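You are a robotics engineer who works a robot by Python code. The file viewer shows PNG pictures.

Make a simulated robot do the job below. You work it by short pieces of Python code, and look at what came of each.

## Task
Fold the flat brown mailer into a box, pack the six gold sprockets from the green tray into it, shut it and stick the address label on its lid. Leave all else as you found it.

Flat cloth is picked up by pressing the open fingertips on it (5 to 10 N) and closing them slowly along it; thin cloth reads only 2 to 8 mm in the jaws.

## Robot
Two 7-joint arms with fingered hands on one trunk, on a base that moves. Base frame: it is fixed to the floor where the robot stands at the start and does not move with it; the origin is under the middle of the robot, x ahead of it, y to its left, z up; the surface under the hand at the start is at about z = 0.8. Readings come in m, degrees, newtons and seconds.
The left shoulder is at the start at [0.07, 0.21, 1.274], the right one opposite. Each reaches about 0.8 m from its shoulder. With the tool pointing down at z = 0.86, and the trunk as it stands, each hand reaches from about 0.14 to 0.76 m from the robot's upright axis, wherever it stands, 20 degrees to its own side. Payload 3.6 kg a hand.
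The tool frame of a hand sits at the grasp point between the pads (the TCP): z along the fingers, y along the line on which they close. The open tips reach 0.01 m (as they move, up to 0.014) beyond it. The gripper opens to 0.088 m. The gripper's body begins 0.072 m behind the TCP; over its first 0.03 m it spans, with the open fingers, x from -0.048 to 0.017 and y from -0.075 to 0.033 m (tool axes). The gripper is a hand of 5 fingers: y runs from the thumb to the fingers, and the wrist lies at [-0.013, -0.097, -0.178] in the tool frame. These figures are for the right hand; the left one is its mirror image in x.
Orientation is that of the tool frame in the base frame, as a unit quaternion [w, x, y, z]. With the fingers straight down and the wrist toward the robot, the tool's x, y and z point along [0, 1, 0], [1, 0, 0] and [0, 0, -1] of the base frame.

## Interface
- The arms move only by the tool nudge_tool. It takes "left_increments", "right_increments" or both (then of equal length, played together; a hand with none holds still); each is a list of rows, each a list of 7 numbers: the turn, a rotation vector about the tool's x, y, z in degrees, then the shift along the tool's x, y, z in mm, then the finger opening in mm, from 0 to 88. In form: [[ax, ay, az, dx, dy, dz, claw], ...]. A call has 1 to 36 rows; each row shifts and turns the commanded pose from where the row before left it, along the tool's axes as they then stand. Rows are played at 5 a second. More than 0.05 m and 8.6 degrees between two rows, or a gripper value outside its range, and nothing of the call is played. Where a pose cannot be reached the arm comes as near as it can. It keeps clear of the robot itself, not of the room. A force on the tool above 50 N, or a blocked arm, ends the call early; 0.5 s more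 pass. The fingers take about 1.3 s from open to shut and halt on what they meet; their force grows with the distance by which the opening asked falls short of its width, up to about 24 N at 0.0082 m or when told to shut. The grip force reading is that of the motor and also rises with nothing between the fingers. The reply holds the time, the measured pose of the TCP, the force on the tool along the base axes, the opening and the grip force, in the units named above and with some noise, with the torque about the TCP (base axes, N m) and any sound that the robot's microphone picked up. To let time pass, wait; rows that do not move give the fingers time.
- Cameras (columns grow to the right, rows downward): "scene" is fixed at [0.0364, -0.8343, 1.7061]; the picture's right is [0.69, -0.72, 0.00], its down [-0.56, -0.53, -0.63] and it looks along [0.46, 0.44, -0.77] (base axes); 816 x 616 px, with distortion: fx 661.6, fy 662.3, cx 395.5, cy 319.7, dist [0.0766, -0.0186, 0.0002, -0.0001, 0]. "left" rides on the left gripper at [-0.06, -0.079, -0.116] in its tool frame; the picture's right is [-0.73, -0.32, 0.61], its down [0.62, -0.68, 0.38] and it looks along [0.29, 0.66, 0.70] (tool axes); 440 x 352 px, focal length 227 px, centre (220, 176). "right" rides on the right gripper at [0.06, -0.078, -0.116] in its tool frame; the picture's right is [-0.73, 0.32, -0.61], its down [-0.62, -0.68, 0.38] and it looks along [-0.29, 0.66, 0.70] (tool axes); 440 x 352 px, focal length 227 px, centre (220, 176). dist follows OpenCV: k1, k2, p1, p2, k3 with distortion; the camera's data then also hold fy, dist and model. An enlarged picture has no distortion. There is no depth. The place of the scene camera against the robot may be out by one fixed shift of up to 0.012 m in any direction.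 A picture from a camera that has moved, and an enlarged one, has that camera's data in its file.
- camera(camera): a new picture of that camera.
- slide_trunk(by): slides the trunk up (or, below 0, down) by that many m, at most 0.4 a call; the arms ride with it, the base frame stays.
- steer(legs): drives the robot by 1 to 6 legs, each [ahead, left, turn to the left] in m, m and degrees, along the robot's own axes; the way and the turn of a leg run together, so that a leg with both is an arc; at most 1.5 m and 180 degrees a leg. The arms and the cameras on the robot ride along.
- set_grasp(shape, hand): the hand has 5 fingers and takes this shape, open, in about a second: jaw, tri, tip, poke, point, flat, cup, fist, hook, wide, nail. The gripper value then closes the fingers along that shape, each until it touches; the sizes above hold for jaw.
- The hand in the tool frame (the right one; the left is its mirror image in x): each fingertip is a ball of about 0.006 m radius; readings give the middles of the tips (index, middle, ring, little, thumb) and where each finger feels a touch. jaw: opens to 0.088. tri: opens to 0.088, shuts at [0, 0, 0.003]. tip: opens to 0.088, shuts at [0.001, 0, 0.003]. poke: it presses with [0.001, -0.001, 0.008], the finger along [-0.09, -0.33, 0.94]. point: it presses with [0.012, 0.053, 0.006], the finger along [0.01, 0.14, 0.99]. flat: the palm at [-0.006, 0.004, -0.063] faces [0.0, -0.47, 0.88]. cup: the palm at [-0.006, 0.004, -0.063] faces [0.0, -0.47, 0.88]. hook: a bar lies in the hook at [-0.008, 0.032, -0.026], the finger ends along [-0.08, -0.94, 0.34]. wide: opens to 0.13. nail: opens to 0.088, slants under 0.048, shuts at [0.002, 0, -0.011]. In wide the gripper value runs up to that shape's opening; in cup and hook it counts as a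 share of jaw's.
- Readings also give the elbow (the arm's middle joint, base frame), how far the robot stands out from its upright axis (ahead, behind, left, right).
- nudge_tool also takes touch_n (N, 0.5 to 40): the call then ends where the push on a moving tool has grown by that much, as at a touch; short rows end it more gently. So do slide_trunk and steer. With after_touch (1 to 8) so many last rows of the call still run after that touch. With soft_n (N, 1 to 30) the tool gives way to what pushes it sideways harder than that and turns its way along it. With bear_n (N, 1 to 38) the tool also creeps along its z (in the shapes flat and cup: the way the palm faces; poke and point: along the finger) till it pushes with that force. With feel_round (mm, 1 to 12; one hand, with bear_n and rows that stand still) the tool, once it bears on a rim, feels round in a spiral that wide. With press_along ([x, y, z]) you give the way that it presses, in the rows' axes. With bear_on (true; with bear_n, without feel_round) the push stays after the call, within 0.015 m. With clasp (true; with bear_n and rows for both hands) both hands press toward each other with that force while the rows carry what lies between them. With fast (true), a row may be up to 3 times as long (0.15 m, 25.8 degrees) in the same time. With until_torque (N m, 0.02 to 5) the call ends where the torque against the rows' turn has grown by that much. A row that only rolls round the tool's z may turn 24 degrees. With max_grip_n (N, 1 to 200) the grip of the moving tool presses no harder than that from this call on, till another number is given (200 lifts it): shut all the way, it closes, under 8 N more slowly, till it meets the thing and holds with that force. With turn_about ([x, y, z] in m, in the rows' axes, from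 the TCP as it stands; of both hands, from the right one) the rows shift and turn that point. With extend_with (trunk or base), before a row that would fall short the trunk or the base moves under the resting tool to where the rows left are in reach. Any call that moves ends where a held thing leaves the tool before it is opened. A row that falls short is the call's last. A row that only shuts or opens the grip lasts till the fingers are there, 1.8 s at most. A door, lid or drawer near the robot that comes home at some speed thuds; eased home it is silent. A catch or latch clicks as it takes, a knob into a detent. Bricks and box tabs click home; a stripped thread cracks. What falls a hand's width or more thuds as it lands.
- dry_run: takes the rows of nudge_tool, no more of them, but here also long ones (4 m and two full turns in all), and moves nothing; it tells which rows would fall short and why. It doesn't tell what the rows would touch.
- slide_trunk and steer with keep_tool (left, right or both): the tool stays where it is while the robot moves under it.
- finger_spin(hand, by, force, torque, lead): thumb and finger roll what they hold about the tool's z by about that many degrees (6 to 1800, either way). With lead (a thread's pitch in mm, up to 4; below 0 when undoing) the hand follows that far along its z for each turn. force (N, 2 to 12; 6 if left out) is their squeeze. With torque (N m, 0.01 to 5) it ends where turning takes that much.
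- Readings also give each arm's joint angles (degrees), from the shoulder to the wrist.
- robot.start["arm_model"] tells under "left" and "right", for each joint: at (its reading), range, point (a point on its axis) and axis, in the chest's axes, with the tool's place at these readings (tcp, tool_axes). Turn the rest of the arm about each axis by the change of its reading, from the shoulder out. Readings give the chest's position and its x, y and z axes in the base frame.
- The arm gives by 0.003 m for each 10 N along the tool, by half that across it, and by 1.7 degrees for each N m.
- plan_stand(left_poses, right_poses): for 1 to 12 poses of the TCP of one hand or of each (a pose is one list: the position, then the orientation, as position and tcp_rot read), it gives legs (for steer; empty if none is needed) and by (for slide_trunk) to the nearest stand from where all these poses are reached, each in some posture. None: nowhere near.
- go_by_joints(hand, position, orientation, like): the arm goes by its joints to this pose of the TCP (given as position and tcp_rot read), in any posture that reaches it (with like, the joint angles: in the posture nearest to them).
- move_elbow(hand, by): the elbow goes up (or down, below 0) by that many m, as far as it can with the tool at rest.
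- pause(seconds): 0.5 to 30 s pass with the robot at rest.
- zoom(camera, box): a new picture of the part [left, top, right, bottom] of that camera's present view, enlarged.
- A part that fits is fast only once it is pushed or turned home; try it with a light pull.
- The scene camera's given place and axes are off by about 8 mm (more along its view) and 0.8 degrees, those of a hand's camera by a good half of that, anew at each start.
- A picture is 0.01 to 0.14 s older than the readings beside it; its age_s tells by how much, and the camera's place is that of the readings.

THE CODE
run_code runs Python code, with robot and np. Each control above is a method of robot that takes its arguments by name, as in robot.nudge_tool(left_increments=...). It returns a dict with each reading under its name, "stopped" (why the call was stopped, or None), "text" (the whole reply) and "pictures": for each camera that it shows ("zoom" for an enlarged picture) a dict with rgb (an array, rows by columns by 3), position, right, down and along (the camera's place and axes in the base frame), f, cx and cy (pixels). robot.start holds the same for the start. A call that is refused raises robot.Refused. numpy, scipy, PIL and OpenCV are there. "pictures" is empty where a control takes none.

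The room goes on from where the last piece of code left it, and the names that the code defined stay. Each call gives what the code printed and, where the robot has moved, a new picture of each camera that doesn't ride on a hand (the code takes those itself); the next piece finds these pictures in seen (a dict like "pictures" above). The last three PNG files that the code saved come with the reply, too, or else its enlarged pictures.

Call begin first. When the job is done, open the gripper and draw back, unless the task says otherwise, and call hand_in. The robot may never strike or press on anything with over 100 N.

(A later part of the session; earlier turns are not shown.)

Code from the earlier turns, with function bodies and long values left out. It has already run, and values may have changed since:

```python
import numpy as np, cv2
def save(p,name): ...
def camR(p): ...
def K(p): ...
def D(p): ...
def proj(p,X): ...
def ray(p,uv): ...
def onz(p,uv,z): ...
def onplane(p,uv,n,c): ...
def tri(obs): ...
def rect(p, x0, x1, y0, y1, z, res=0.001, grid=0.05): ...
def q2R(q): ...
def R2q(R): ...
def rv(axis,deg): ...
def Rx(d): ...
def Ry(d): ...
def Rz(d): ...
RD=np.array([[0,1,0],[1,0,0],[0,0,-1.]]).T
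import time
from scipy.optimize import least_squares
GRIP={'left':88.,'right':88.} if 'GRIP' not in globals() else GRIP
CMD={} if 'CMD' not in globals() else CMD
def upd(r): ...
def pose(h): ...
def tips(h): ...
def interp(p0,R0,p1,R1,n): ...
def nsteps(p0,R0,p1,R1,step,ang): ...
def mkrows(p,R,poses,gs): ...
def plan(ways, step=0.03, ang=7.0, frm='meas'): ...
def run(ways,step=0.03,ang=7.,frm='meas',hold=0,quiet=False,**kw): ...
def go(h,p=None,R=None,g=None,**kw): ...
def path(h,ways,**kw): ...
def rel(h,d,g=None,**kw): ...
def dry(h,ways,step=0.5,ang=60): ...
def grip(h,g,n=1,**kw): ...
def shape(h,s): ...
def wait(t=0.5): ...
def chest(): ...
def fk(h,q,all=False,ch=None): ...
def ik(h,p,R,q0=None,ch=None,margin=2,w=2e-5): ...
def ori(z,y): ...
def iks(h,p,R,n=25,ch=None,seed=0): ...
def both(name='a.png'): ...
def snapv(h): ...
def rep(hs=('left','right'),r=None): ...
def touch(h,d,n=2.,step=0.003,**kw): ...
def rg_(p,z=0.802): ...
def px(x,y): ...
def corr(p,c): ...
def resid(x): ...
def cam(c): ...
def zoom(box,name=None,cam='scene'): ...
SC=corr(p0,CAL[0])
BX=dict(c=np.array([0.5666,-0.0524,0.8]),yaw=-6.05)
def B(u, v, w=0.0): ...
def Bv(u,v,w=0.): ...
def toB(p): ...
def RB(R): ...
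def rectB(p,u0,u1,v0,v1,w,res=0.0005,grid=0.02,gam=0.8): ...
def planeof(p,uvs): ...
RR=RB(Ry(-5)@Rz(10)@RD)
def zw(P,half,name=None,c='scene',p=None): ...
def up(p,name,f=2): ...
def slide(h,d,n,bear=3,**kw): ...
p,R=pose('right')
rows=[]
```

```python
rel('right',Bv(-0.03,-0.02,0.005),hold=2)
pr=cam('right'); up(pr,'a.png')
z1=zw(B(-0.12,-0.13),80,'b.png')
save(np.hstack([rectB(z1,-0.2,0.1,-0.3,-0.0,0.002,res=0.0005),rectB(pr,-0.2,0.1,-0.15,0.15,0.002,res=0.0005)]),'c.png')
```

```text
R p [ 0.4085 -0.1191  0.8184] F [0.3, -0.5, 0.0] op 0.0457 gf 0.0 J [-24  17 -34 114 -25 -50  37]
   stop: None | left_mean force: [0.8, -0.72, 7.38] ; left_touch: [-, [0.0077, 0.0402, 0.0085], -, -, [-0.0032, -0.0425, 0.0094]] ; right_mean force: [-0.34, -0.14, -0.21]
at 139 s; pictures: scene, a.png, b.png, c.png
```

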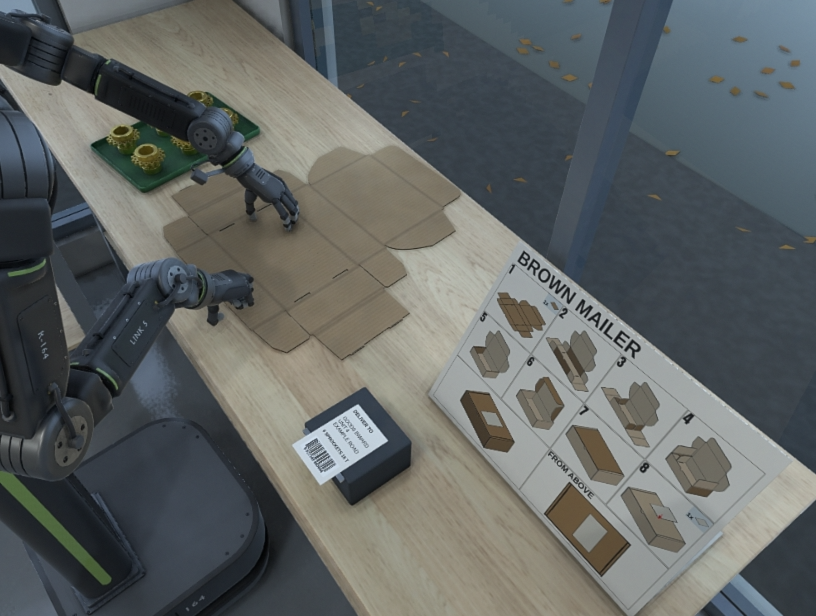

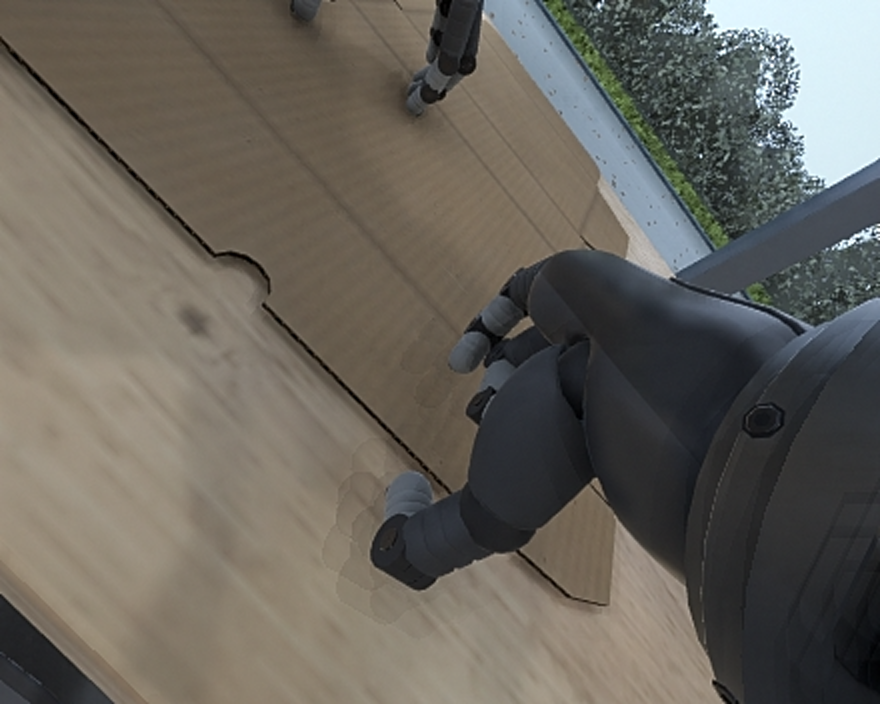

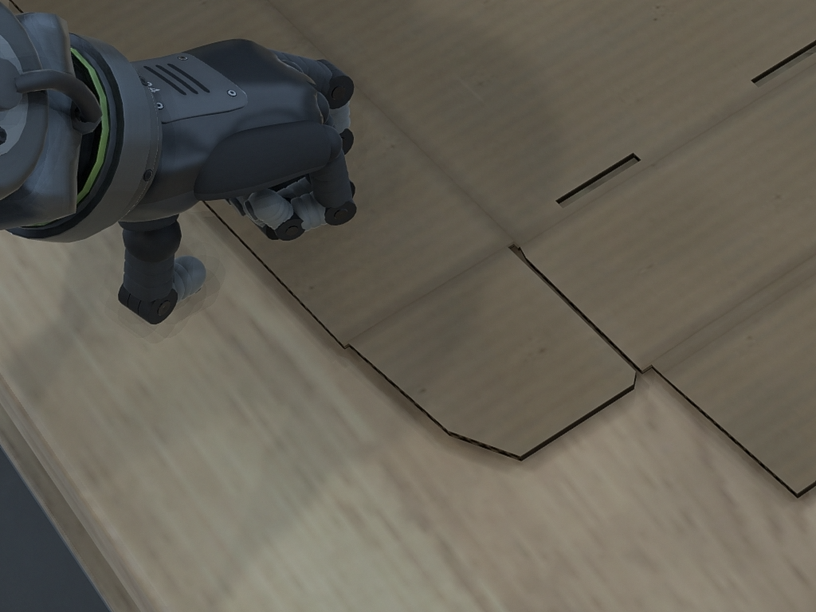

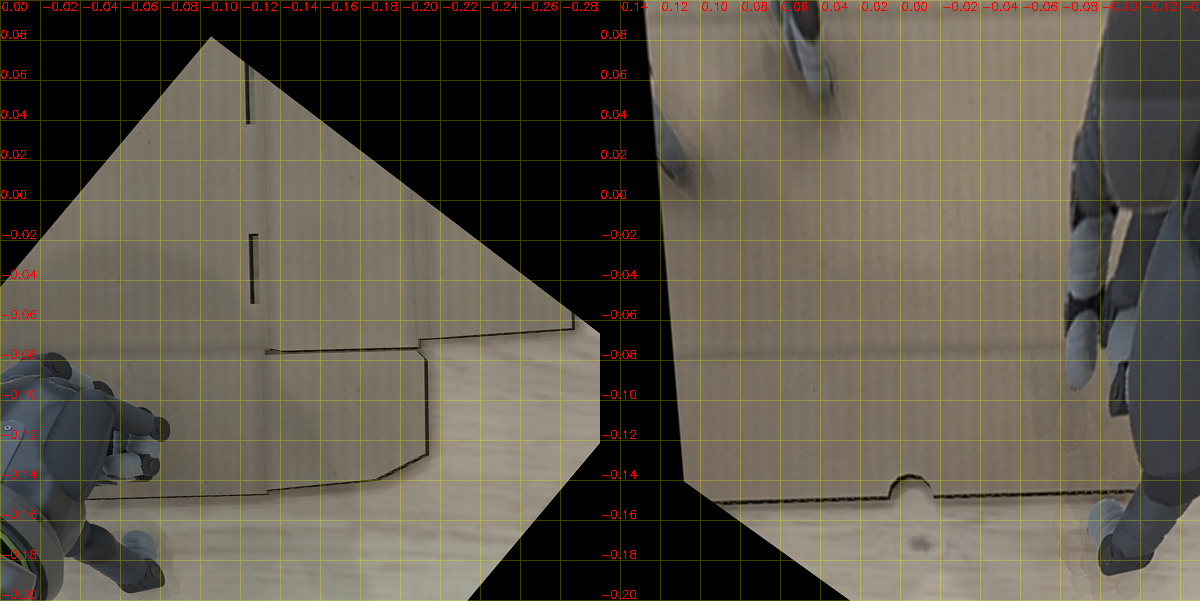

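```python
BX['c']=B(0.0062,-0.001); BX['yaw']=-5.3
RR=RB(Ry(-10)@Rz(10)@RD)
path('right',[(B(-0.148,-0.045,0.015),RR,46)],hold=2)
touch('right',(0,0,-0.025),2,step=0.0015)
upd(robot.nudge_tool(right_increments=[[0,0,0,0,0,0,46]]*4,bear_n=3)); rep('right')
print(toB(tips('right'))[[0,4]])
for i in range(3):
    slide('right',Bv(0.006,0),3); print(toB(tips('right'))[[0,4]])
up(zw(tips('right')[4],70,c='right'),'a.png')
zw(tips('right')[4],60,'b.png')
```

```text
R p [ 0.4197 -0.0864  0.8138] F [0.6, 0.0, -0.2] op 0.0457 gf 0.1 J [-23  12 -36 110 -34 -45  39]
   stop: None | left_mean force: [0.61, -0.77, 9.05] ; left_touch: [-, [0.008, 0.0405, 0.0091], -, -, [-0.0023, -0.0429, 0.0088]] ; right_mean force: [0.73, -0.08, -0.53]
R p [ 0.4202 -0.0855  0.8001] F [-0.6, -0.6, -0.3] op 0.0457 gf 0.1 J [-22  13 -37 106 -35 -44  43]
   stop: stopped in row 12 (right hand): the force on the tool changed by as much as was asked; the commanded pose now lies on the row's line, as far along as the tool got | left_touch: [-, [0.008, 0.0404, 0.0097], -, -, [-0.0027, -0.0441, 0.0085]] ; stopped in row 12 (right hand): the force on the tool changed by as much as was asked; the commanded pose now lies on the row's line, as far along as the tool got
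    right off target by [0.0005 0.0009 0.0113] 0.2 deg
R p [ 0.4204 -0.0854  0.7997] F [0.1, 0.5, 3.2] op 0.0454 gf 0.1 J [-22  12 -37 106 -35 -44  43]
   stop: None | left_mean force: [1.07, -0.84, 8.67] ; left_touch: [-, [0.0082, 0.0396, 0.0077], -, -, [-0.0022, -0.0425, 0.0086]] ; right_mean force: [-0.59, 0.25, 2.72] ; right_touch: [-, -, -, -, [-0.0017, -0.0272, -0.0039]]
[[-0.123  -0.0383  0.0151]
 [-0.1779 -0.0494  0.0062]]
R p [ 0.4268 -0.0871  0.8001] F [-1.4, -1.2, 4.0] op 0.046 gf 0.1 J [-21  12 -37 106 -34 -44  42]
   stop: None | left_touch: [-, [0.008, 0.0394, 0.0098], -, -, [-0.0025, -0.0428, 0.0091]] ; right_touch: [-, -, -, -, [-0.002, -0.0273, -0.0041]]
[[-0.1165 -0.0394  0.0156]
 [-0.1724 -0.0511  0.0057]]
R p [ 0.4316 -0.0862  0.8002] F [0.1, 0.0, 1.0] op 0.044 gf 0.0 J [-20  12 -37 105 -33 -44  42]
   stop: None | left_touch: [-, [0.0078, 0.0401, 0.0085], -, -, [-0.004, -0.044, 0.0089]] ; right_touch: [-, -, -, -, [-0.0009, -0.028, -0.0042]]
[[-0.1118 -0.0381  0.0157]
 [-0.1675 -0.0489  0.0062]]
R p [ 0.4372 -0.0876  0.8005] F [-2.5, 0.5, 1.8] op 0.0452 gf 0.1 J [-19  12 -37 105 -32 -44  41]
   stop: None | left_touch: [-, [0.0077, 0.0399, 0.0089], -, -, [-0.0023, -0.044, 0.0091]] ; right_touch: [-, -, -, -, [-0.0007, -0.0263, -0.0047]]
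[[-0.1061 -0.039   0.016 ]
 [-0.1624 -0.0506  0.0053]]
at 147 s; pictures: scene, a.png, b.png
```

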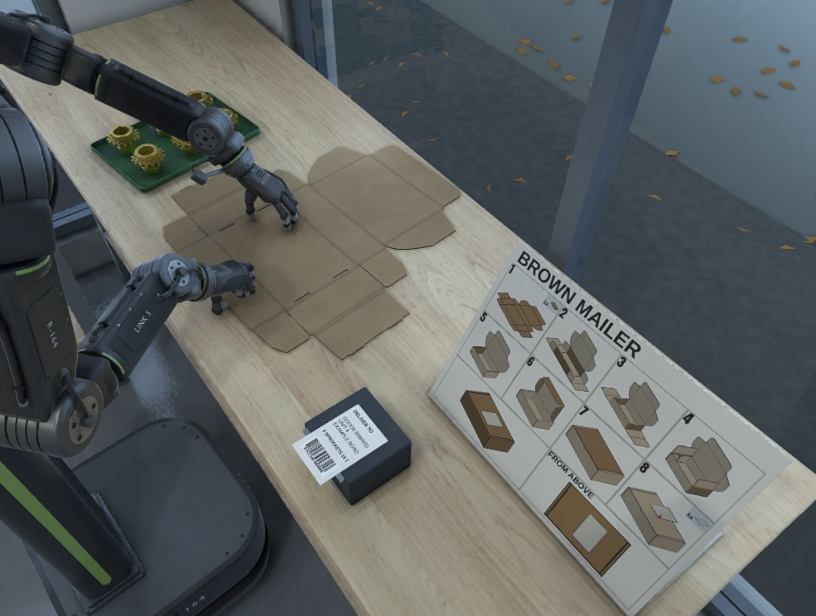

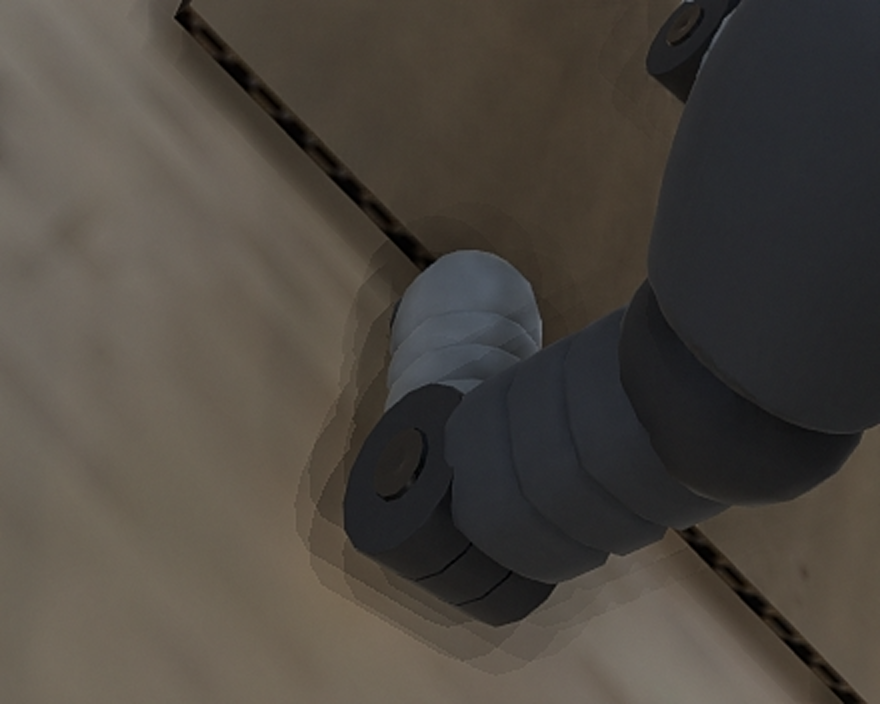

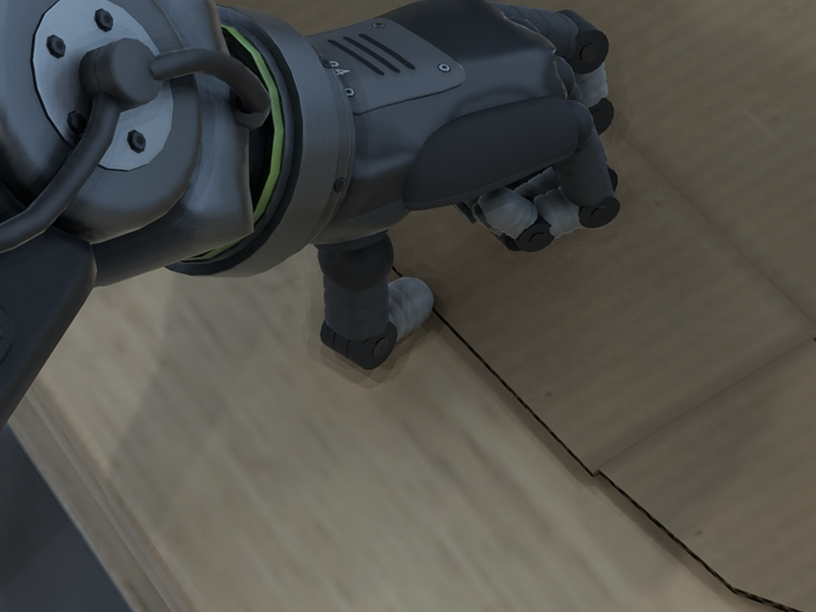

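```python
upd(robot.nudge_tool(left_increments=[[0,0,0,0,0,0,70]]*5,bear_n=14,bear_on=True)); rep('left')
def steps(h,ds,g=None,**kw):
    p,R=pose(h); rows=[[0,0,0,*map(float,R.T@np.array(d)*1000),float(GRIP[h] if g is None else g)] for d in ds]
    r=upd(robot.nudge_tool(**{h+'_increments':rows},**kw)); CMD[h]=pose(h); rep(h); return r
steps('right',[Bv(0.001,0),Bv(0.001,0),Bv(0,0),Bv(0,0)]); print(toB(tips('right'))[[0,4]])
steps('right',[Bv(0.0,0,0.002),Bv(0.0002,0,0.002),Bv(0.0003,0,0.002),Bv(0,0),Bv(0,0)]); print(toB(tips('right'))[[0,4]])
up(zw(tips('right')[4],70,c='right'),'a.png')
zw(tips('right')[4],60,'b.png')
```

```text
L p [0.606  0.0156 0.812 ] F [1.2, -0.7, 12.5] op 0.0672 gf 0.4 J [ 45  32 -83  76  68 -29 -20]
   stop: None | left_mean force: [0.97, -0.77, 12.51] ; left_touch: [-, [0.0078, 0.0397, 0.0092], -, -, [-0.0026, -0.0442, 0.0087]] ; right_mean force: [-0.98, -0.3, 1.15] ; right_touch: [-, -, -, -, [-0.0013, -0.0259, -0.0065]]
R p [ 0.4392 -0.0875  0.8003] F [-3.3, -0.5, 3.6] op 0.0463 gf 0.1 J [-19  12 -37 105 -32 -44  41]
   stop: None | left_mean force: [0.66, -0.35, 13.09] ; left_touch: [[-0.0067, 0.0431, 0.009], [0.0082, 0.0403, 0.0092], -, -, [-0.0031, -0.0442, 0.0091]] ; right_mean force: [-3.01, -0.29, 3.81] ; right_touch: [-, -, -, -, [-0.0015, -0.0256, -0.0056]]
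[[-0.1041 -0.0387  0.0158]
 [-0.1604 -0.0503  0.0051]]
R p [ 0.4379 -0.0886  0.8053] F [-3.7, 0.0, -1.9] op 0.0457 gf 0.1 J [-19  12 -37 106 -32 -45  41]
   stop: None | left_mean force: [1.21, -0.14, 14.94] ; left_touch: [[-0.0076, 0.0435, 0.0094], [0.0088, 0.0397, 0.0089], -, -, [-0.0031, -0.0453, 0.0089]] ; right_mean force: [-3.65, -0.7, -1.72] ; right_touch: [-, -, -, -, [0.0014, -0.0259, -0.0054]]
[[-0.1054 -0.0398  0.0208]
 [-0.1615 -0.0504  0.012 ]]
at 150 s; pictures: scene, a.png, b.png
```

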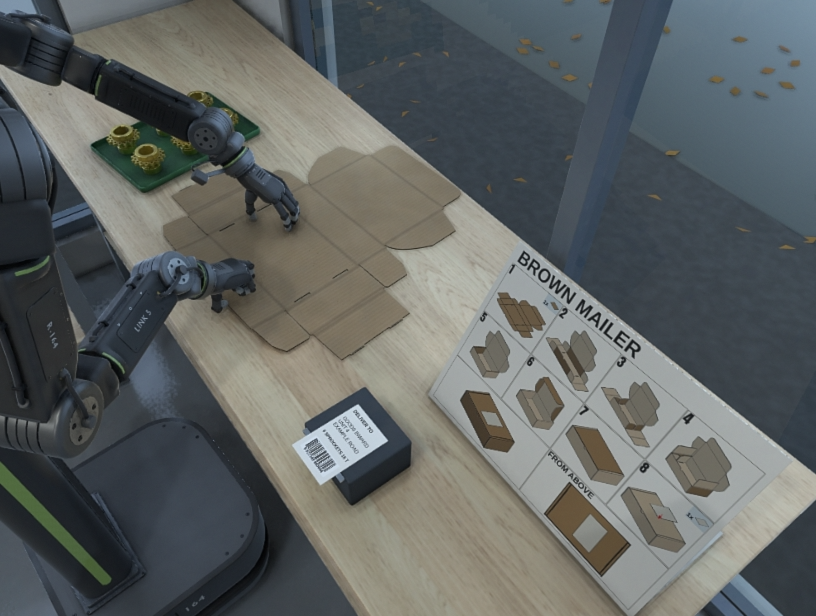

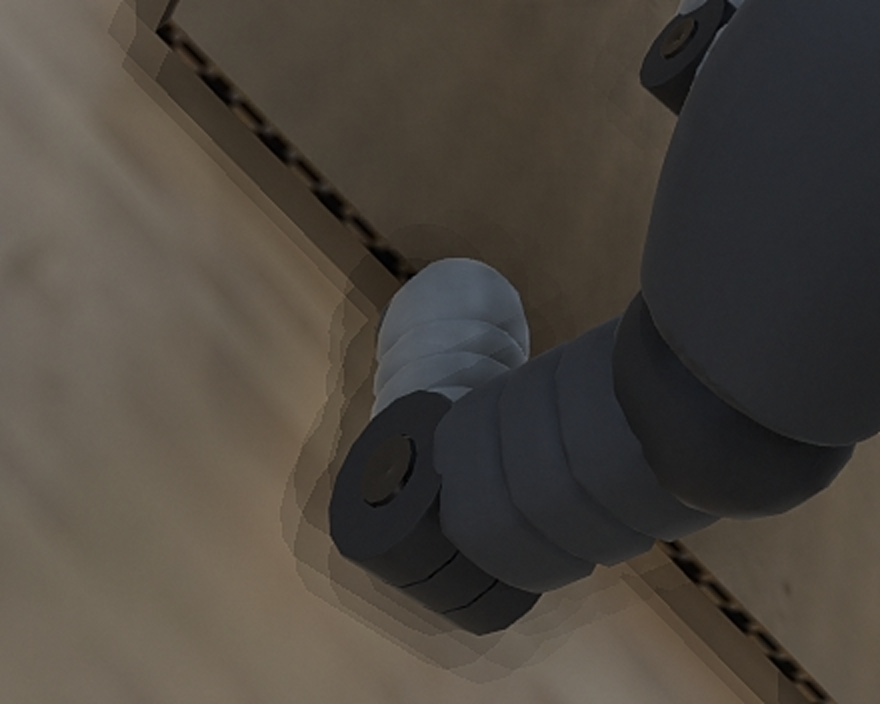

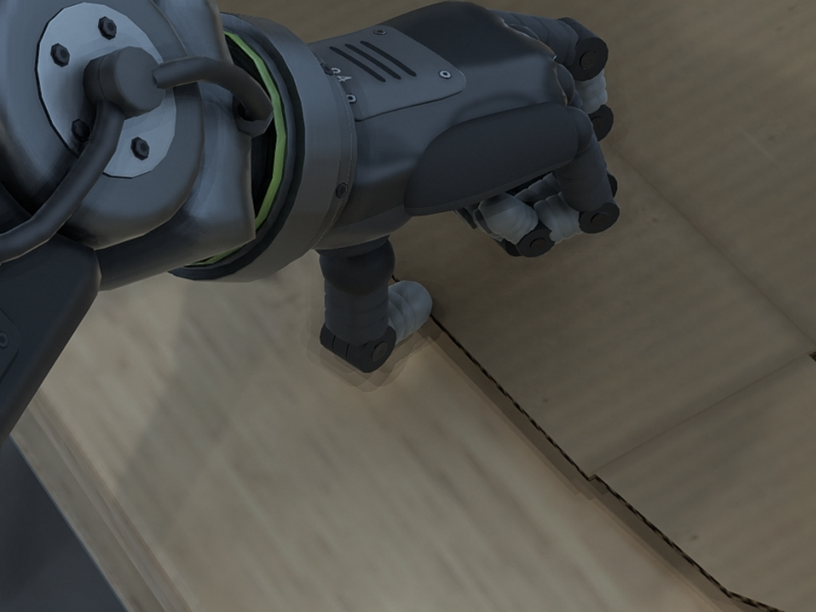

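```python
def arcF(r0,r1,a0,a1,n):
    P=[np.array([-r*np.cos(np.radians(a)),0,r*np.sin(np.radians(a))]) for r,a in zip(np.linspace(r0,r1,n+1),np.linspace(a0,a1,n+1))]
    return [Bv(*(P[i+1]-P[i])) for i in range(n)]+[np.zeros(3)]*2
steps('right',arcF(0.0765,0.076,8,25,8)); print(toB(tips('right'))[[0,4]])
steps('right',arcF(0.076,0.0755,25,42,6)); print(toB(tips('right'))[[0,4]])
up(cam('right'),'a.png')
zw(tips('right')[4],100,'b.png')
```

```text
R p [ 0.4452 -0.0907  0.8245] F [-6.2, -1.6, -2.8] op 0.0453 gf 0.1 J [-18  13 -37 110 -29 -49  38]
   stop: None | left_mean force: [2.72, -0.39, 14.88] ; left_touch: [[-0.0073, 0.043, 0.0087], [0.0073, 0.0404, 0.0095], -, -, [-0.0034, -0.0442, 0.0093]] ; right_mean force: [-5.57, -1.76, -2.84] ; right_touch: [-, -, -, -, [-0.0001, -0.0266, -0.0041]]
[[-0.0979 -0.0412  0.04  ]
 [-0.1538 -0.0529  0.0308]]
R p [ 0.4576 -0.0914  0.8455] F [-4.9, -1.5, -1.3] op 0.0454 gf 0.0 J [-16  13 -37 112 -26 -52  35]
   stop: None | left_mean force: [2.71, -0.52, 14.16] ; left_touch: [[-0.0077, 0.0431, 0.0092], [0.008, 0.0394, 0.0095], -, -, [-0.0029, -0.0441, 0.0093]] ; right_mean force: [-5.47, -1.3, -1.58] ; right_touch: [-, -, -, -, [-0.0011, -0.0264, -0.0042]]
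[[-0.0855 -0.0408  0.061 ]
 [-0.141  -0.0516  0.0511]]
at 155 s; pictures: scene, a.png, b.png
```

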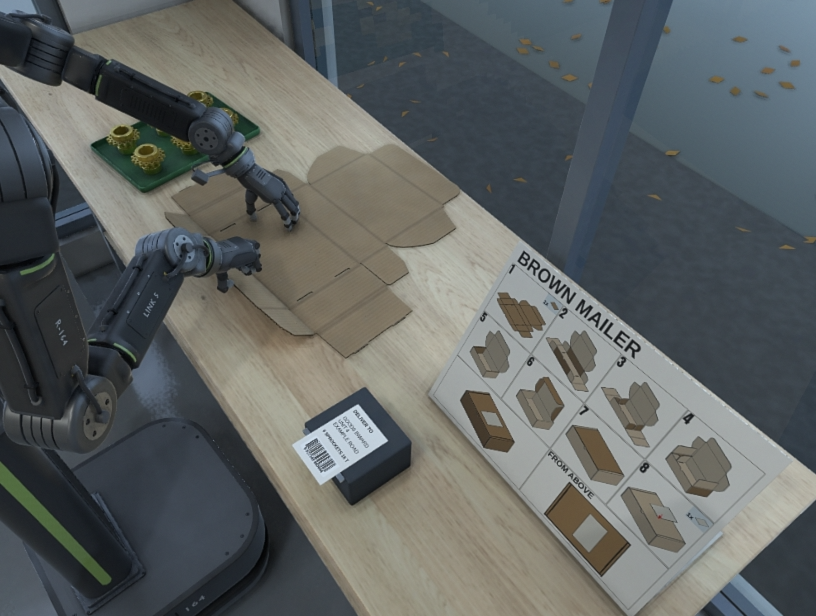

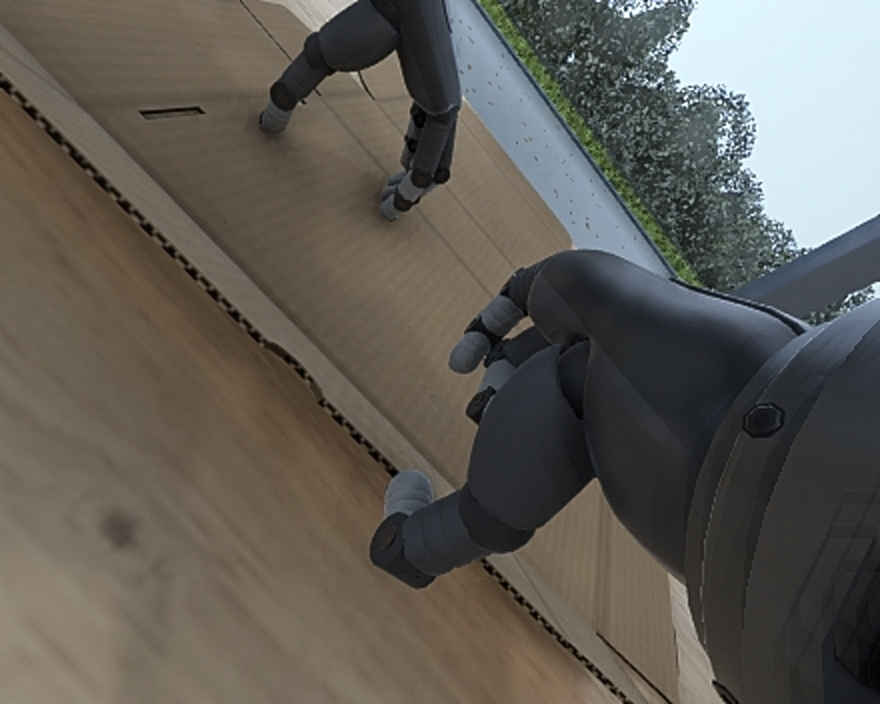

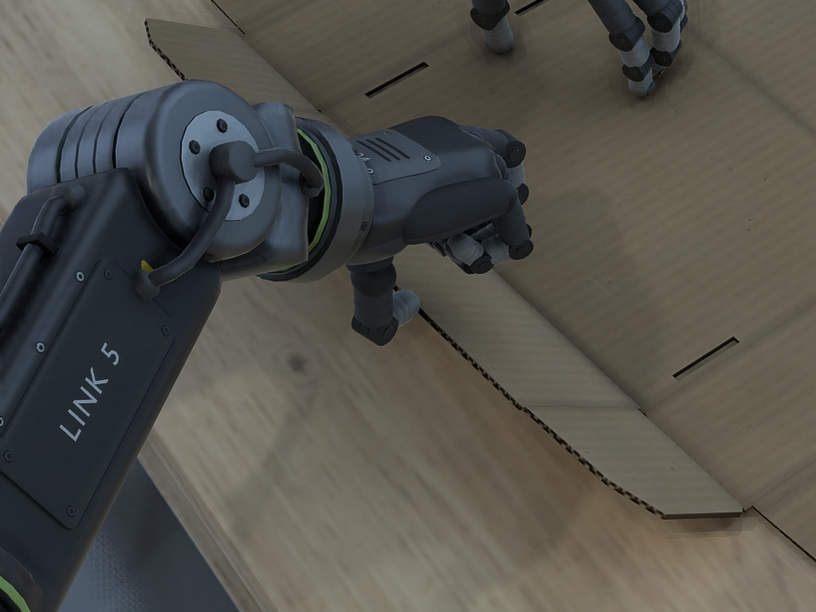

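```python
for a0,a1 in [(42,35),(35,28),(28,21),(21,14)]:
    steps('right',arcF(0.0755,0.0755,a0,a1,3)); print(toB(tips('right'))[[4]])
up(cam('right'),'a.png')
zw(tips('right')[4],100,'b.png')
```

```text
R p [ 0.4529 -0.0895  0.8369] F [-1.3, -0.3, -1.0] op 0.0459 gf 0.1 J [-17  13 -37 111 -27 -51  36]
   stop: None | left_mean force: [1.79, -0.93, 15.17] ; left_touch: [[-0.007, 0.0429, 0.0086], [0.0078, 0.0396, 0.0091], -, -, [-0.002, -0.0439, 0.0088]] ; right_mean force: [-3.18, -0.83, -1.08] ; right_touch: [-, -, -, -, [-0.002, -0.0264, -0.0061]]
[[-0.147  -0.0502  0.0419]]
R p [ 0.4478 -0.0879  0.8302] F [-1.1, -0.4, 0.3] op 0.0451 gf 0.1 J [-18  12 -37 110 -29 -49  37]
   stop: None | left_mean force: [2.1, -0.69, 14.72] ; left_touch: [[-0.0065, 0.0432, 0.0094], [0.008, 0.0405, 0.0086], -, -, [-0.0022, -0.0441, 0.0087]] ; right_mean force: [-1.98, -1.01, -0.52] ; right_touch: [-, -, -, -, [-0.0011, -0.0253, -0.006]]
[[-0.1503 -0.0495  0.0361]]
R p [ 0.4445 -0.0882  0.8228] F [-0.2, 0.2, 0.3] op 0.0448 gf 0.1 J [-18  12 -37 109 -30 -48  38]
   stop: None | left_mean force: [1.33, -0.44, 14.75] ; left_touch: [[-0.0064, 0.0432, 0.0096], [0.0078, 0.0404, 0.0095], -, -, [-0.0021, -0.0437, 0.0089]] ; right_mean force: [-0.13, -0.37, -0.06] ; right_touch: [-, -, -, -, [0.0001, -0.0252, -0.0077]]
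[[-0.1546 -0.0491  0.0287]]
R p [ 0.4419 -0.0887  0.814 ] F [-0.1, 0.3, 0.9] op 0.0458 gf 0.0 J [-19  12 -37 107 -31 -46  39]
   stop: None | left_mean force: [1.73, -1.32, 15.09] ; left_touch: [[-0.0065, 0.043, 0.0094], [0.0082, 0.0397, 0.0091], -, -, [-0.0022, -0.0434, 0.0085]] ; right_mean force: [-0.93, -0.03, 0.11] ; right_touch: [-, -, -, -, [-0.0014, -0.0239, -0.01]]
[[-0.1572 -0.0509  0.0199]]
at 159 s; pictures: scene, a.png, b.png
```

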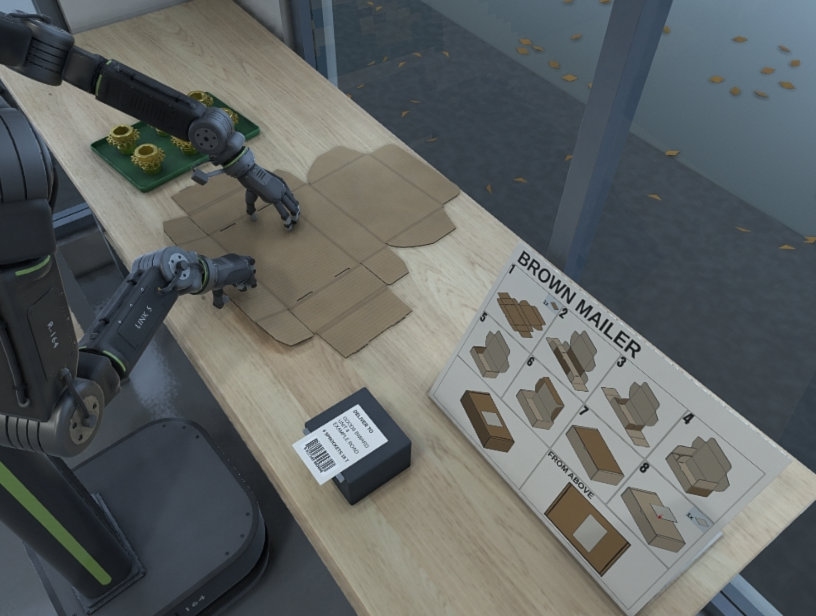

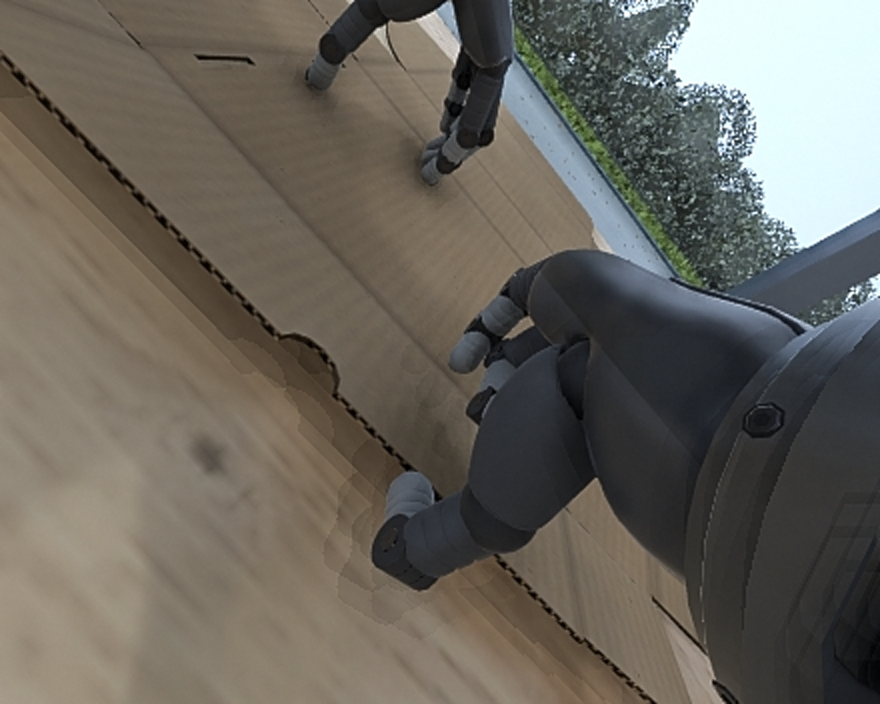

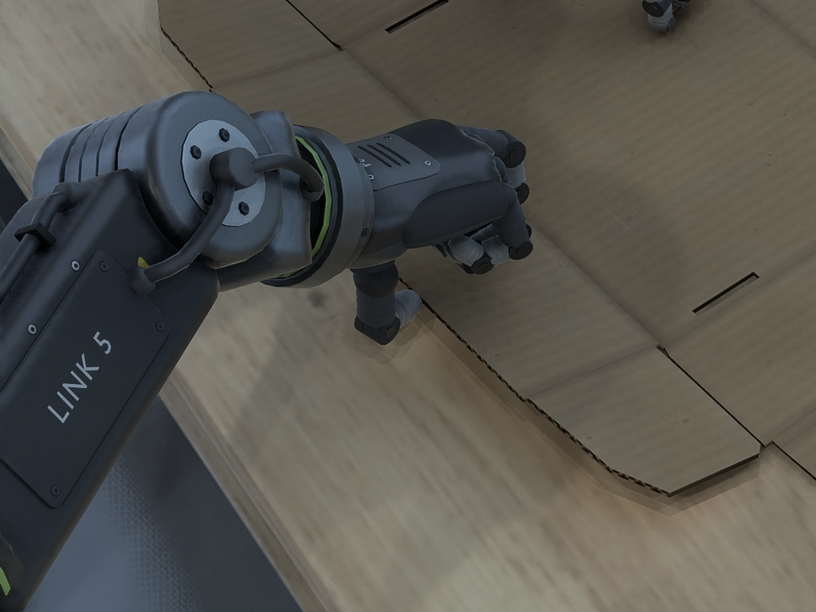

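```python
src3=r'''
ANG=dict(F=15,Bk=0,eFL=0,eFR=0,eBL=0,eBR=0,sL=0,sR=0,iL=0,iR=0,lid=0,fL=0,fR=0,tk=0) if 'ANG' not in globals() else ANG
def child(fr,L,a):
    # frame: (origin, s dir (away from hinge), t dir (along hinge), n inner normal); fold by a toward n
    o,s,t,n=fr; c,sn=np.cos(np.radians(a)),np.sin(np.radians(a)); return (o+s*L,s*c+n*sn,t,n*c-s*sn)
def side(fr,T,sg,a):
    o,s,t,n=fr; return child((o,t*sg,s,n),T,a)
def frames(A):
    e=np.eye(3); o=np.array([0,0,0.001]); F={}
    F['base']=(o,e[0],e[1],e[2])
    F['F']=child((o,-e[0],e[1],e[2]),0.085,A['F']); F['Bk']=child(F['base'],0.085,A['Bk'])
    F['lid']=child(F['Bk'],0.0735,A['lid']); F['tk']=child(F['lid'],0.165,A['tk'])
    for k,sg in (('L',1),('R',-1)):
        F['eF'+k]=side(F['F'],0.129,sg,A['eF'+k]); F['eB'+k]=side(F['Bk'],0.129,sg,A['eB'+k])
        F['s'+k]=side(F['base'],0.132,sg,A['s'+k]); F['p'+k]=child(F['s'+k],0.075,A['i'+k]/2); F['i'+k]=child(F['p'+k],0.005,A['i'+k]/2)
        F['f'+k]=side(F['lid'],0.1205,sg,A['f'+k])
    return F
_ear=[(0,0.001),(0.077,0.001),(0.081,0.005),(0.081,0.053),(0.055,0.066),(0,0.070)]
_fl=[(0,0.002),(0.012,0.004),(0.024,0.011),(0.036,0.023),(0.051,0.044),(0.065,0.07),(0.065,0.135),(0,0.158)]
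POLY={'base':[(-.085,-.132),(.085,-.132),(.085,.132),(-.085,.132)],
 'F':[(0,-.129),(.073,-.129),(.073,-.011),(.066,-.008),(.0625,0),(.066,.008),(.073,.011),(.073,.129),(0,.129)],'Bk':[(0,-.129),(.0735,-.129),(.0735,.129),(0,.129)],
 'lid':[(0,-.1205),(.165,-.1205),(.165,.1205),(0,.1205)],'tk':[(0,-.116),(.042,-.116),(.06,-.109),(.067,-.091),(.067,.091),(.06,.109),(.042,.116),(0,.116)]}
for k in 'LR':
    POLY['eF'+k]=_ear; POLY['eB'+k]=_ear; POLY['f'+k]=_fl
    POLY['s'+k]=[(0,-.0845),(.075,-.0845),(.075,.0845),(0,.0845)]; POLY['i'+k]=[(0,-.0815),(.0715,-.079),(.0715,.079),(0,.0815)]
def PB(k,s,t,n=0.,A=None):
    o,a,b,c=frames(ANG if A is None else A)[k]; return o+a*s+b*t+c*n
def PW(k,s,t,n=0.,A=None): return B(*PB(k,s,t,n,A))
def overlay(p,name=None,f=1,only=None,pts=None):
    im=np.asarray(p['rgb']).astype(float)
    im=np.clip(255*(im/255.)**0.75*(1.15 if p.get('name')=='left' else 1),0,255).astype(np.uint8)
    if f!=1: im=cv2.resize(im,None,fx=f,fy=f,interpolation=cv2.INTER_CUBIC)
    im=np.ascontiguousarray(im); ov=im.copy()
    def line(a,b,col):
        P=np.linspace(a,b,8)
        if ((P-p['position'])@p['along']).min()<0.02: return
        uv=(proj(p,P)+0.5)*f-0.5
        if abs(uv).max()<1e4: cv2.polylines(ov,[np.round(uv*16).astype(np.int32)],False,col,1,cv2.LINE_AA,4)
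    for k,pl in POLY.items():
        if only is not None and k not in only: continue
        P=[PW(k,s,t,0.001) for s,t in pl]
        for i in range(len(P)): line(P[i-1],P[i],(0,255,255))
    if only is None or 'base' in only:
      for sv in (1,-1):
        for su in (1,-1): line(B(su*.027,sv*.1255,.002),B(su*.062,sv*.1255,.002),(255,0,255))
    if pts is not None:
        for uv in (proj(p,pts)+0.5)*f-0.5: cv2.circle(ov,(int(uv[0]),int(uv[1])),3,(255,0,0),-1)
    im=cv2.addWeighted(im,0.45,ov,0.55,0)
    if name: save(im,name)
    return im
def fit(obs,free,pose=True,apply=True):
    # obs: (pic,(col,row),panel,s,t)
    c0=BX['c'].copy(); y0=BX['yaw']; A0=dict(ANG)
    def setx(x):
        if pose: BX['c']=c0+np.array([x[0],x[1],0])/1000; BX['yaw']=y0+x[2]
        for i,k in enumerate(free): ANG[k]=A0[k]+x[3+i]
    def f(x):
        setx(x); r=[]
        for p,uv,k,s,t in obs:
            X=PW(k,s,t,0.0005); d=ray(p,uv)[0]; e=X-p['position']; r+=list((e-d*(e@d))*1000)
        return np.r_[r,x*0.003]
    s=least_squares(f,np.zeros(3+len(free))); e=f(s.x)[:3*len(obs)].reshape(-1,3)
    print('res mm',np.round(np.linalg.norm(e,axis=1),1),'shift',np.round(s.x[:3],1),'c',BX['c'],'yaw',round(BX['yaw'],2),{k:round(ANG[k],1) for k in free})
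    if not apply: BX['c']=c0; BX['yaw']=y0; ANG.update(A0)
'''
open('lib3.py','w').write(src3); exec(src3)
path('right',[(B(-0.17,-0.05,0.02),None),(B(-0.17,-0.12,0.12),RB(Rz(25)@RD))],hold=2)
z1=zoom([150,130,480,378]); overlay(z1,'a.png',1.5)
```

```text
R p [ 0.3923 -0.1592  0.9196] F [0.3, -0.8, -0.5] op 0.0457 gf 0.1 J [-17  39 -33 138   6 -65  24]
   stop: None | left_mean force: [1.75, -0.52, 15.24] ; left_touch: [[-0.0074, 0.0426, 0.0088], [0.0081, 0.0399, 0.0093], -, -, [-0.0029, -0.0448, 0.0088]] ; right_mean force: [-0.58, -0.01, 0.96]
at 161 s; pictures: scene, a.png
```

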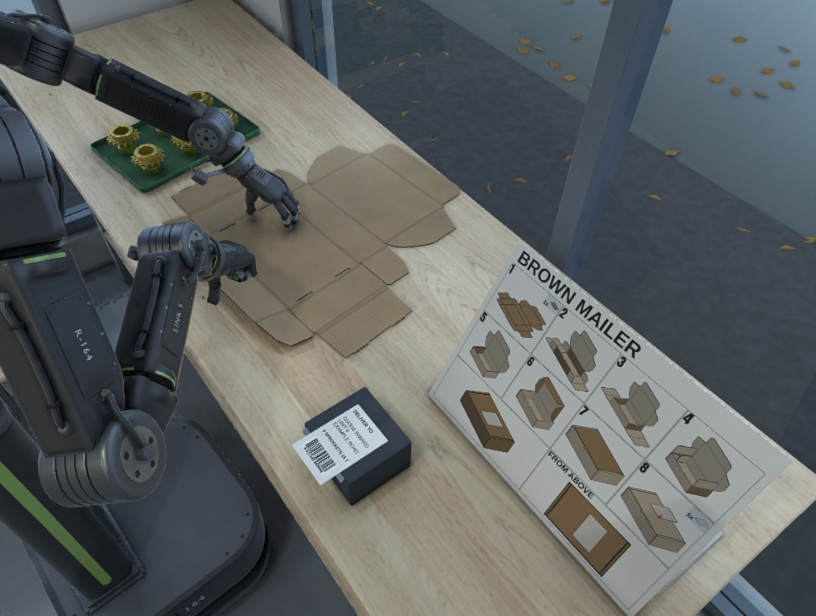

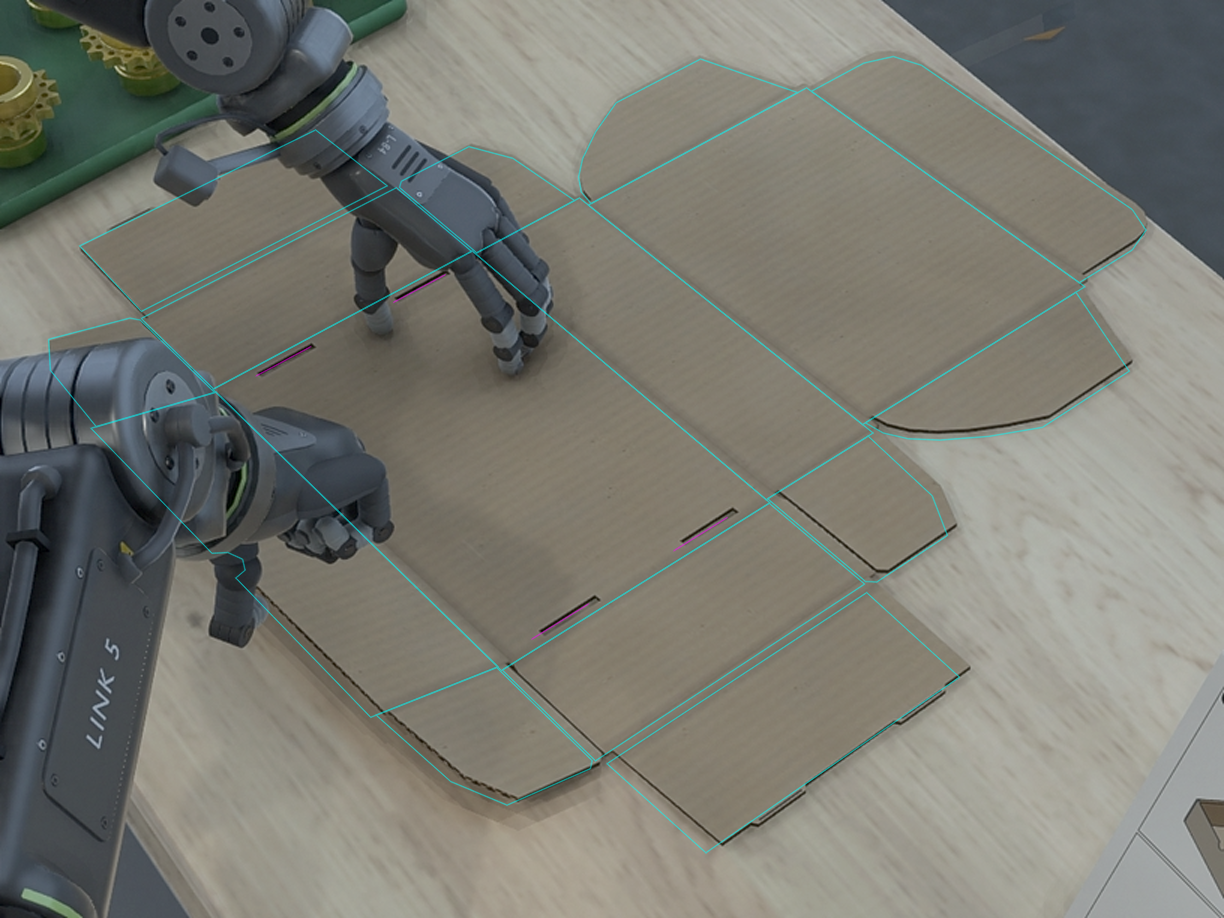

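```python
src4=r'''
from matplotlib.path import Path as _P
''' if False else ''
src4+=r'''
from scipy.ndimage import map_coordinates
def samples(only=None,ds=0.005):
    out=[]
    for k,pl in POLY.items():
        if k=='base' or (only is not None and k not in only): continue
        for i in range(len(pl)):
            a,b=np.array(pl[i-1]),np.array(pl[i]); L=np.linalg.norm(b-a)
            if a[0]==0 and b[0]==0 and abs(ANG.get(k,0))<30: continue
            if k in('F','Bk') and abs(a[1])==abs(b[1])==.129 and a[1]==b[1] and abs(ANG['e'+k[0]+('L' if a[1]>0 else 'R')])<30: continue
            if k=='Bk' and a[0]==b[0]>0 and abs(ANG['lid'])<30: continue
            if k=='lid' and not(a[0]==b[0]==0) and abs(ANG['tk'])<30: continue
            if k[0]=='s' and a[0]==b[0]>0 and abs(ANG['i'+k[1]])<30: continue
            n=int(L/ds)
            for j in range(n): out.append((k,a+(b-a)*(j+.5)/n,(b-a)/L))
    if only is None or 'base' in only:
      for sv in (1,-1):
        for su in (1,-1):
            for u in np.linspace(.03,.059,6): out.append(('base',np.array([su*u,sv*.1255]),np.array([1.,0])))
    return out
def sworld(sm):
    F=frames(ANG); P=np.array([F[k][0]+F[k][1]*q[0]+F[k][2]*q[1] for k,q,d in sm]); T=np.array([F[k][1]*d[0]+F[k][2]*d[1] for k,q,d in sm])
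    R=Rz(BX['yaw']); return P@R.T+BX['c'],T@R.T
def visible(p,P):
    o=toB(p['position']); Q=(P-BX['c'])@Rz(BX['yaw']); F=frames(ANG); vis=np.ones(len(P),bool); d=Q-o; L=np.linalg.norm(d,axis=1)
    for k,pl in POLY.items():
        o2,a,b,n=F[k]; den=d@n; t=((o2-o)@n)/np.where(abs(den)<1e-9,1e-9,den); X=o+d*t[:,None]-o2; st=np.c_[X@a,X@b]
        c=np.array(pl,np.float32)*1000
        for i in np.where((t>0)&((1-t)*L>0.006)&vis)[0]:
            if cv2.pointPolygonTest(c,(float(st[i,0]*1000),float(st[i,1]*1000)),True)>-1.5: vis[i]=False
    return vis
def autofit(pics,free=(),pose=True,only=None,radii=(0.008,0.005,0.003,0.002),quiet=False):
    c00=BX['c'].copy(); y00=BX['yaw']; pre=[]
    for p in pics:
        rgb=np.asarray(p['rgb']).astype(np.float32); g=cv2.GaussianBlur(np.log(rgb.mean(2)+12),(0,0),1.0)
        b=cv2.GaussianBlur(rgb,(0,0),2); bad=((b[...,0]-b[...,2])<0.03*b[...,0]).astype(np.uint8); bad=cv2.dilate(cv2.morphologyEx(bad,cv2.MORPH_OPEN,np.ones((5,5))),np.ones((9,9)))
        pre.append((g,bad))
    for rad in radii:
        sm=samples(only); P,T=sworld(sm); M=[]
        for p,(g,bad) in zip(pics,pre):
            dep=(P-p['position'])@p['along']; uv=proj(p,P); H,W=g.shape
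            ok=(dep>0.04)&(uv[:,0]>6)&(uv[:,0]<W-7)&(uv[:,1]>6)&(uv[:,1]<H-7); ok&=visible(p,P)
            t=proj(p,P+T*0.001)-uv; t/=np.linalg.norm(t,axis=1)[:,None]+1e-9; n=np.c_[-t[:,1],t[:,0]]; I=[];Q=[];N=[];Wt=[]
            for i in np.where(ok)[0]:
                if bad[int(uv[i,1]),int(uv[i,0])]: continue
                sc=p['f']/dep[i]; r=max(2.5,rad*sc); s=np.arange(-r-1,r+1.01,0.5)
                X=uv[i]+s[:,None,None]*n[i]+np.array([-2,0,2])[None,:,None]*t[i]
                pr_=map_coordinates(g,[X[...,1],X[...,0]],order=1,mode='nearest').mean(1); gr=abs(np.gradient(pr_))*2
                gr=np.convolve(gr,np.ones(5)/5,'same'); j=np.argmax(gr*(1-0.3*(s/r)**2))
                if gr[j]<0.015 or abs(s[j])>r: continue
                I.append(i);Q.append(uv[i]+s[j]*n[i]);N.append(n[i]);Wt.append(1000/sc)
            M.append((np.array(I,int),np.array(Q).reshape(-1,2),np.array(N).reshape(-1,2),np.array(Wt)))
        c0=BX['c'].copy(); y0=BX['yaw']; A0=dict(ANG)
        def f(x):
            if pose: BX['c']=c0+np.array([x[0],x[1],0])/1000; BX['yaw']=y0+x[2]
            for i,k in enumerate(free): ANG[k]=A0[k]+x[3+i]
            P,_=sworld(sm); r=[((proj(p,P[I])-Q)*N).sum(1)*Wt for p,(I,Q,N,Wt) in zip(pics,M) if len(I)]
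            return np.concatenate(r+[x*0.1])
        s=least_squares(f,np.zeros(3+len(free)),loss='soft_l1',f_scale=0.7,diff_step=None,max_nfev=15); r=f(s.x)
    if not quiet: print('fit n',len(r),'med %.2f'%np.median(abs(r)),'moved',np.round((BX['c']-c00)@Rz(y00)*1000,1)[:2],round(BX['yaw']-y00,2),'c',BX['c'],'yaw %.2f'%BX['yaw'],{k:round(float(ANG[k]),1) for k in free})
'''
open('lib4.py','w').write(src4); exec(src4)
t=time.time(); autofit([z1,cam('right')],['F']); print(time.time()-t); overlay(z1,'a.png',1.5)
```

```text
fit n 619 med 0.55 moved [ 4.5 -0.6] 0.9 c [ 0.5765 -0.0559  0.8   ] yaw -4.40 {'F': 16.6}
3.7123944759368896
at 161 s; pictures: a.png
```

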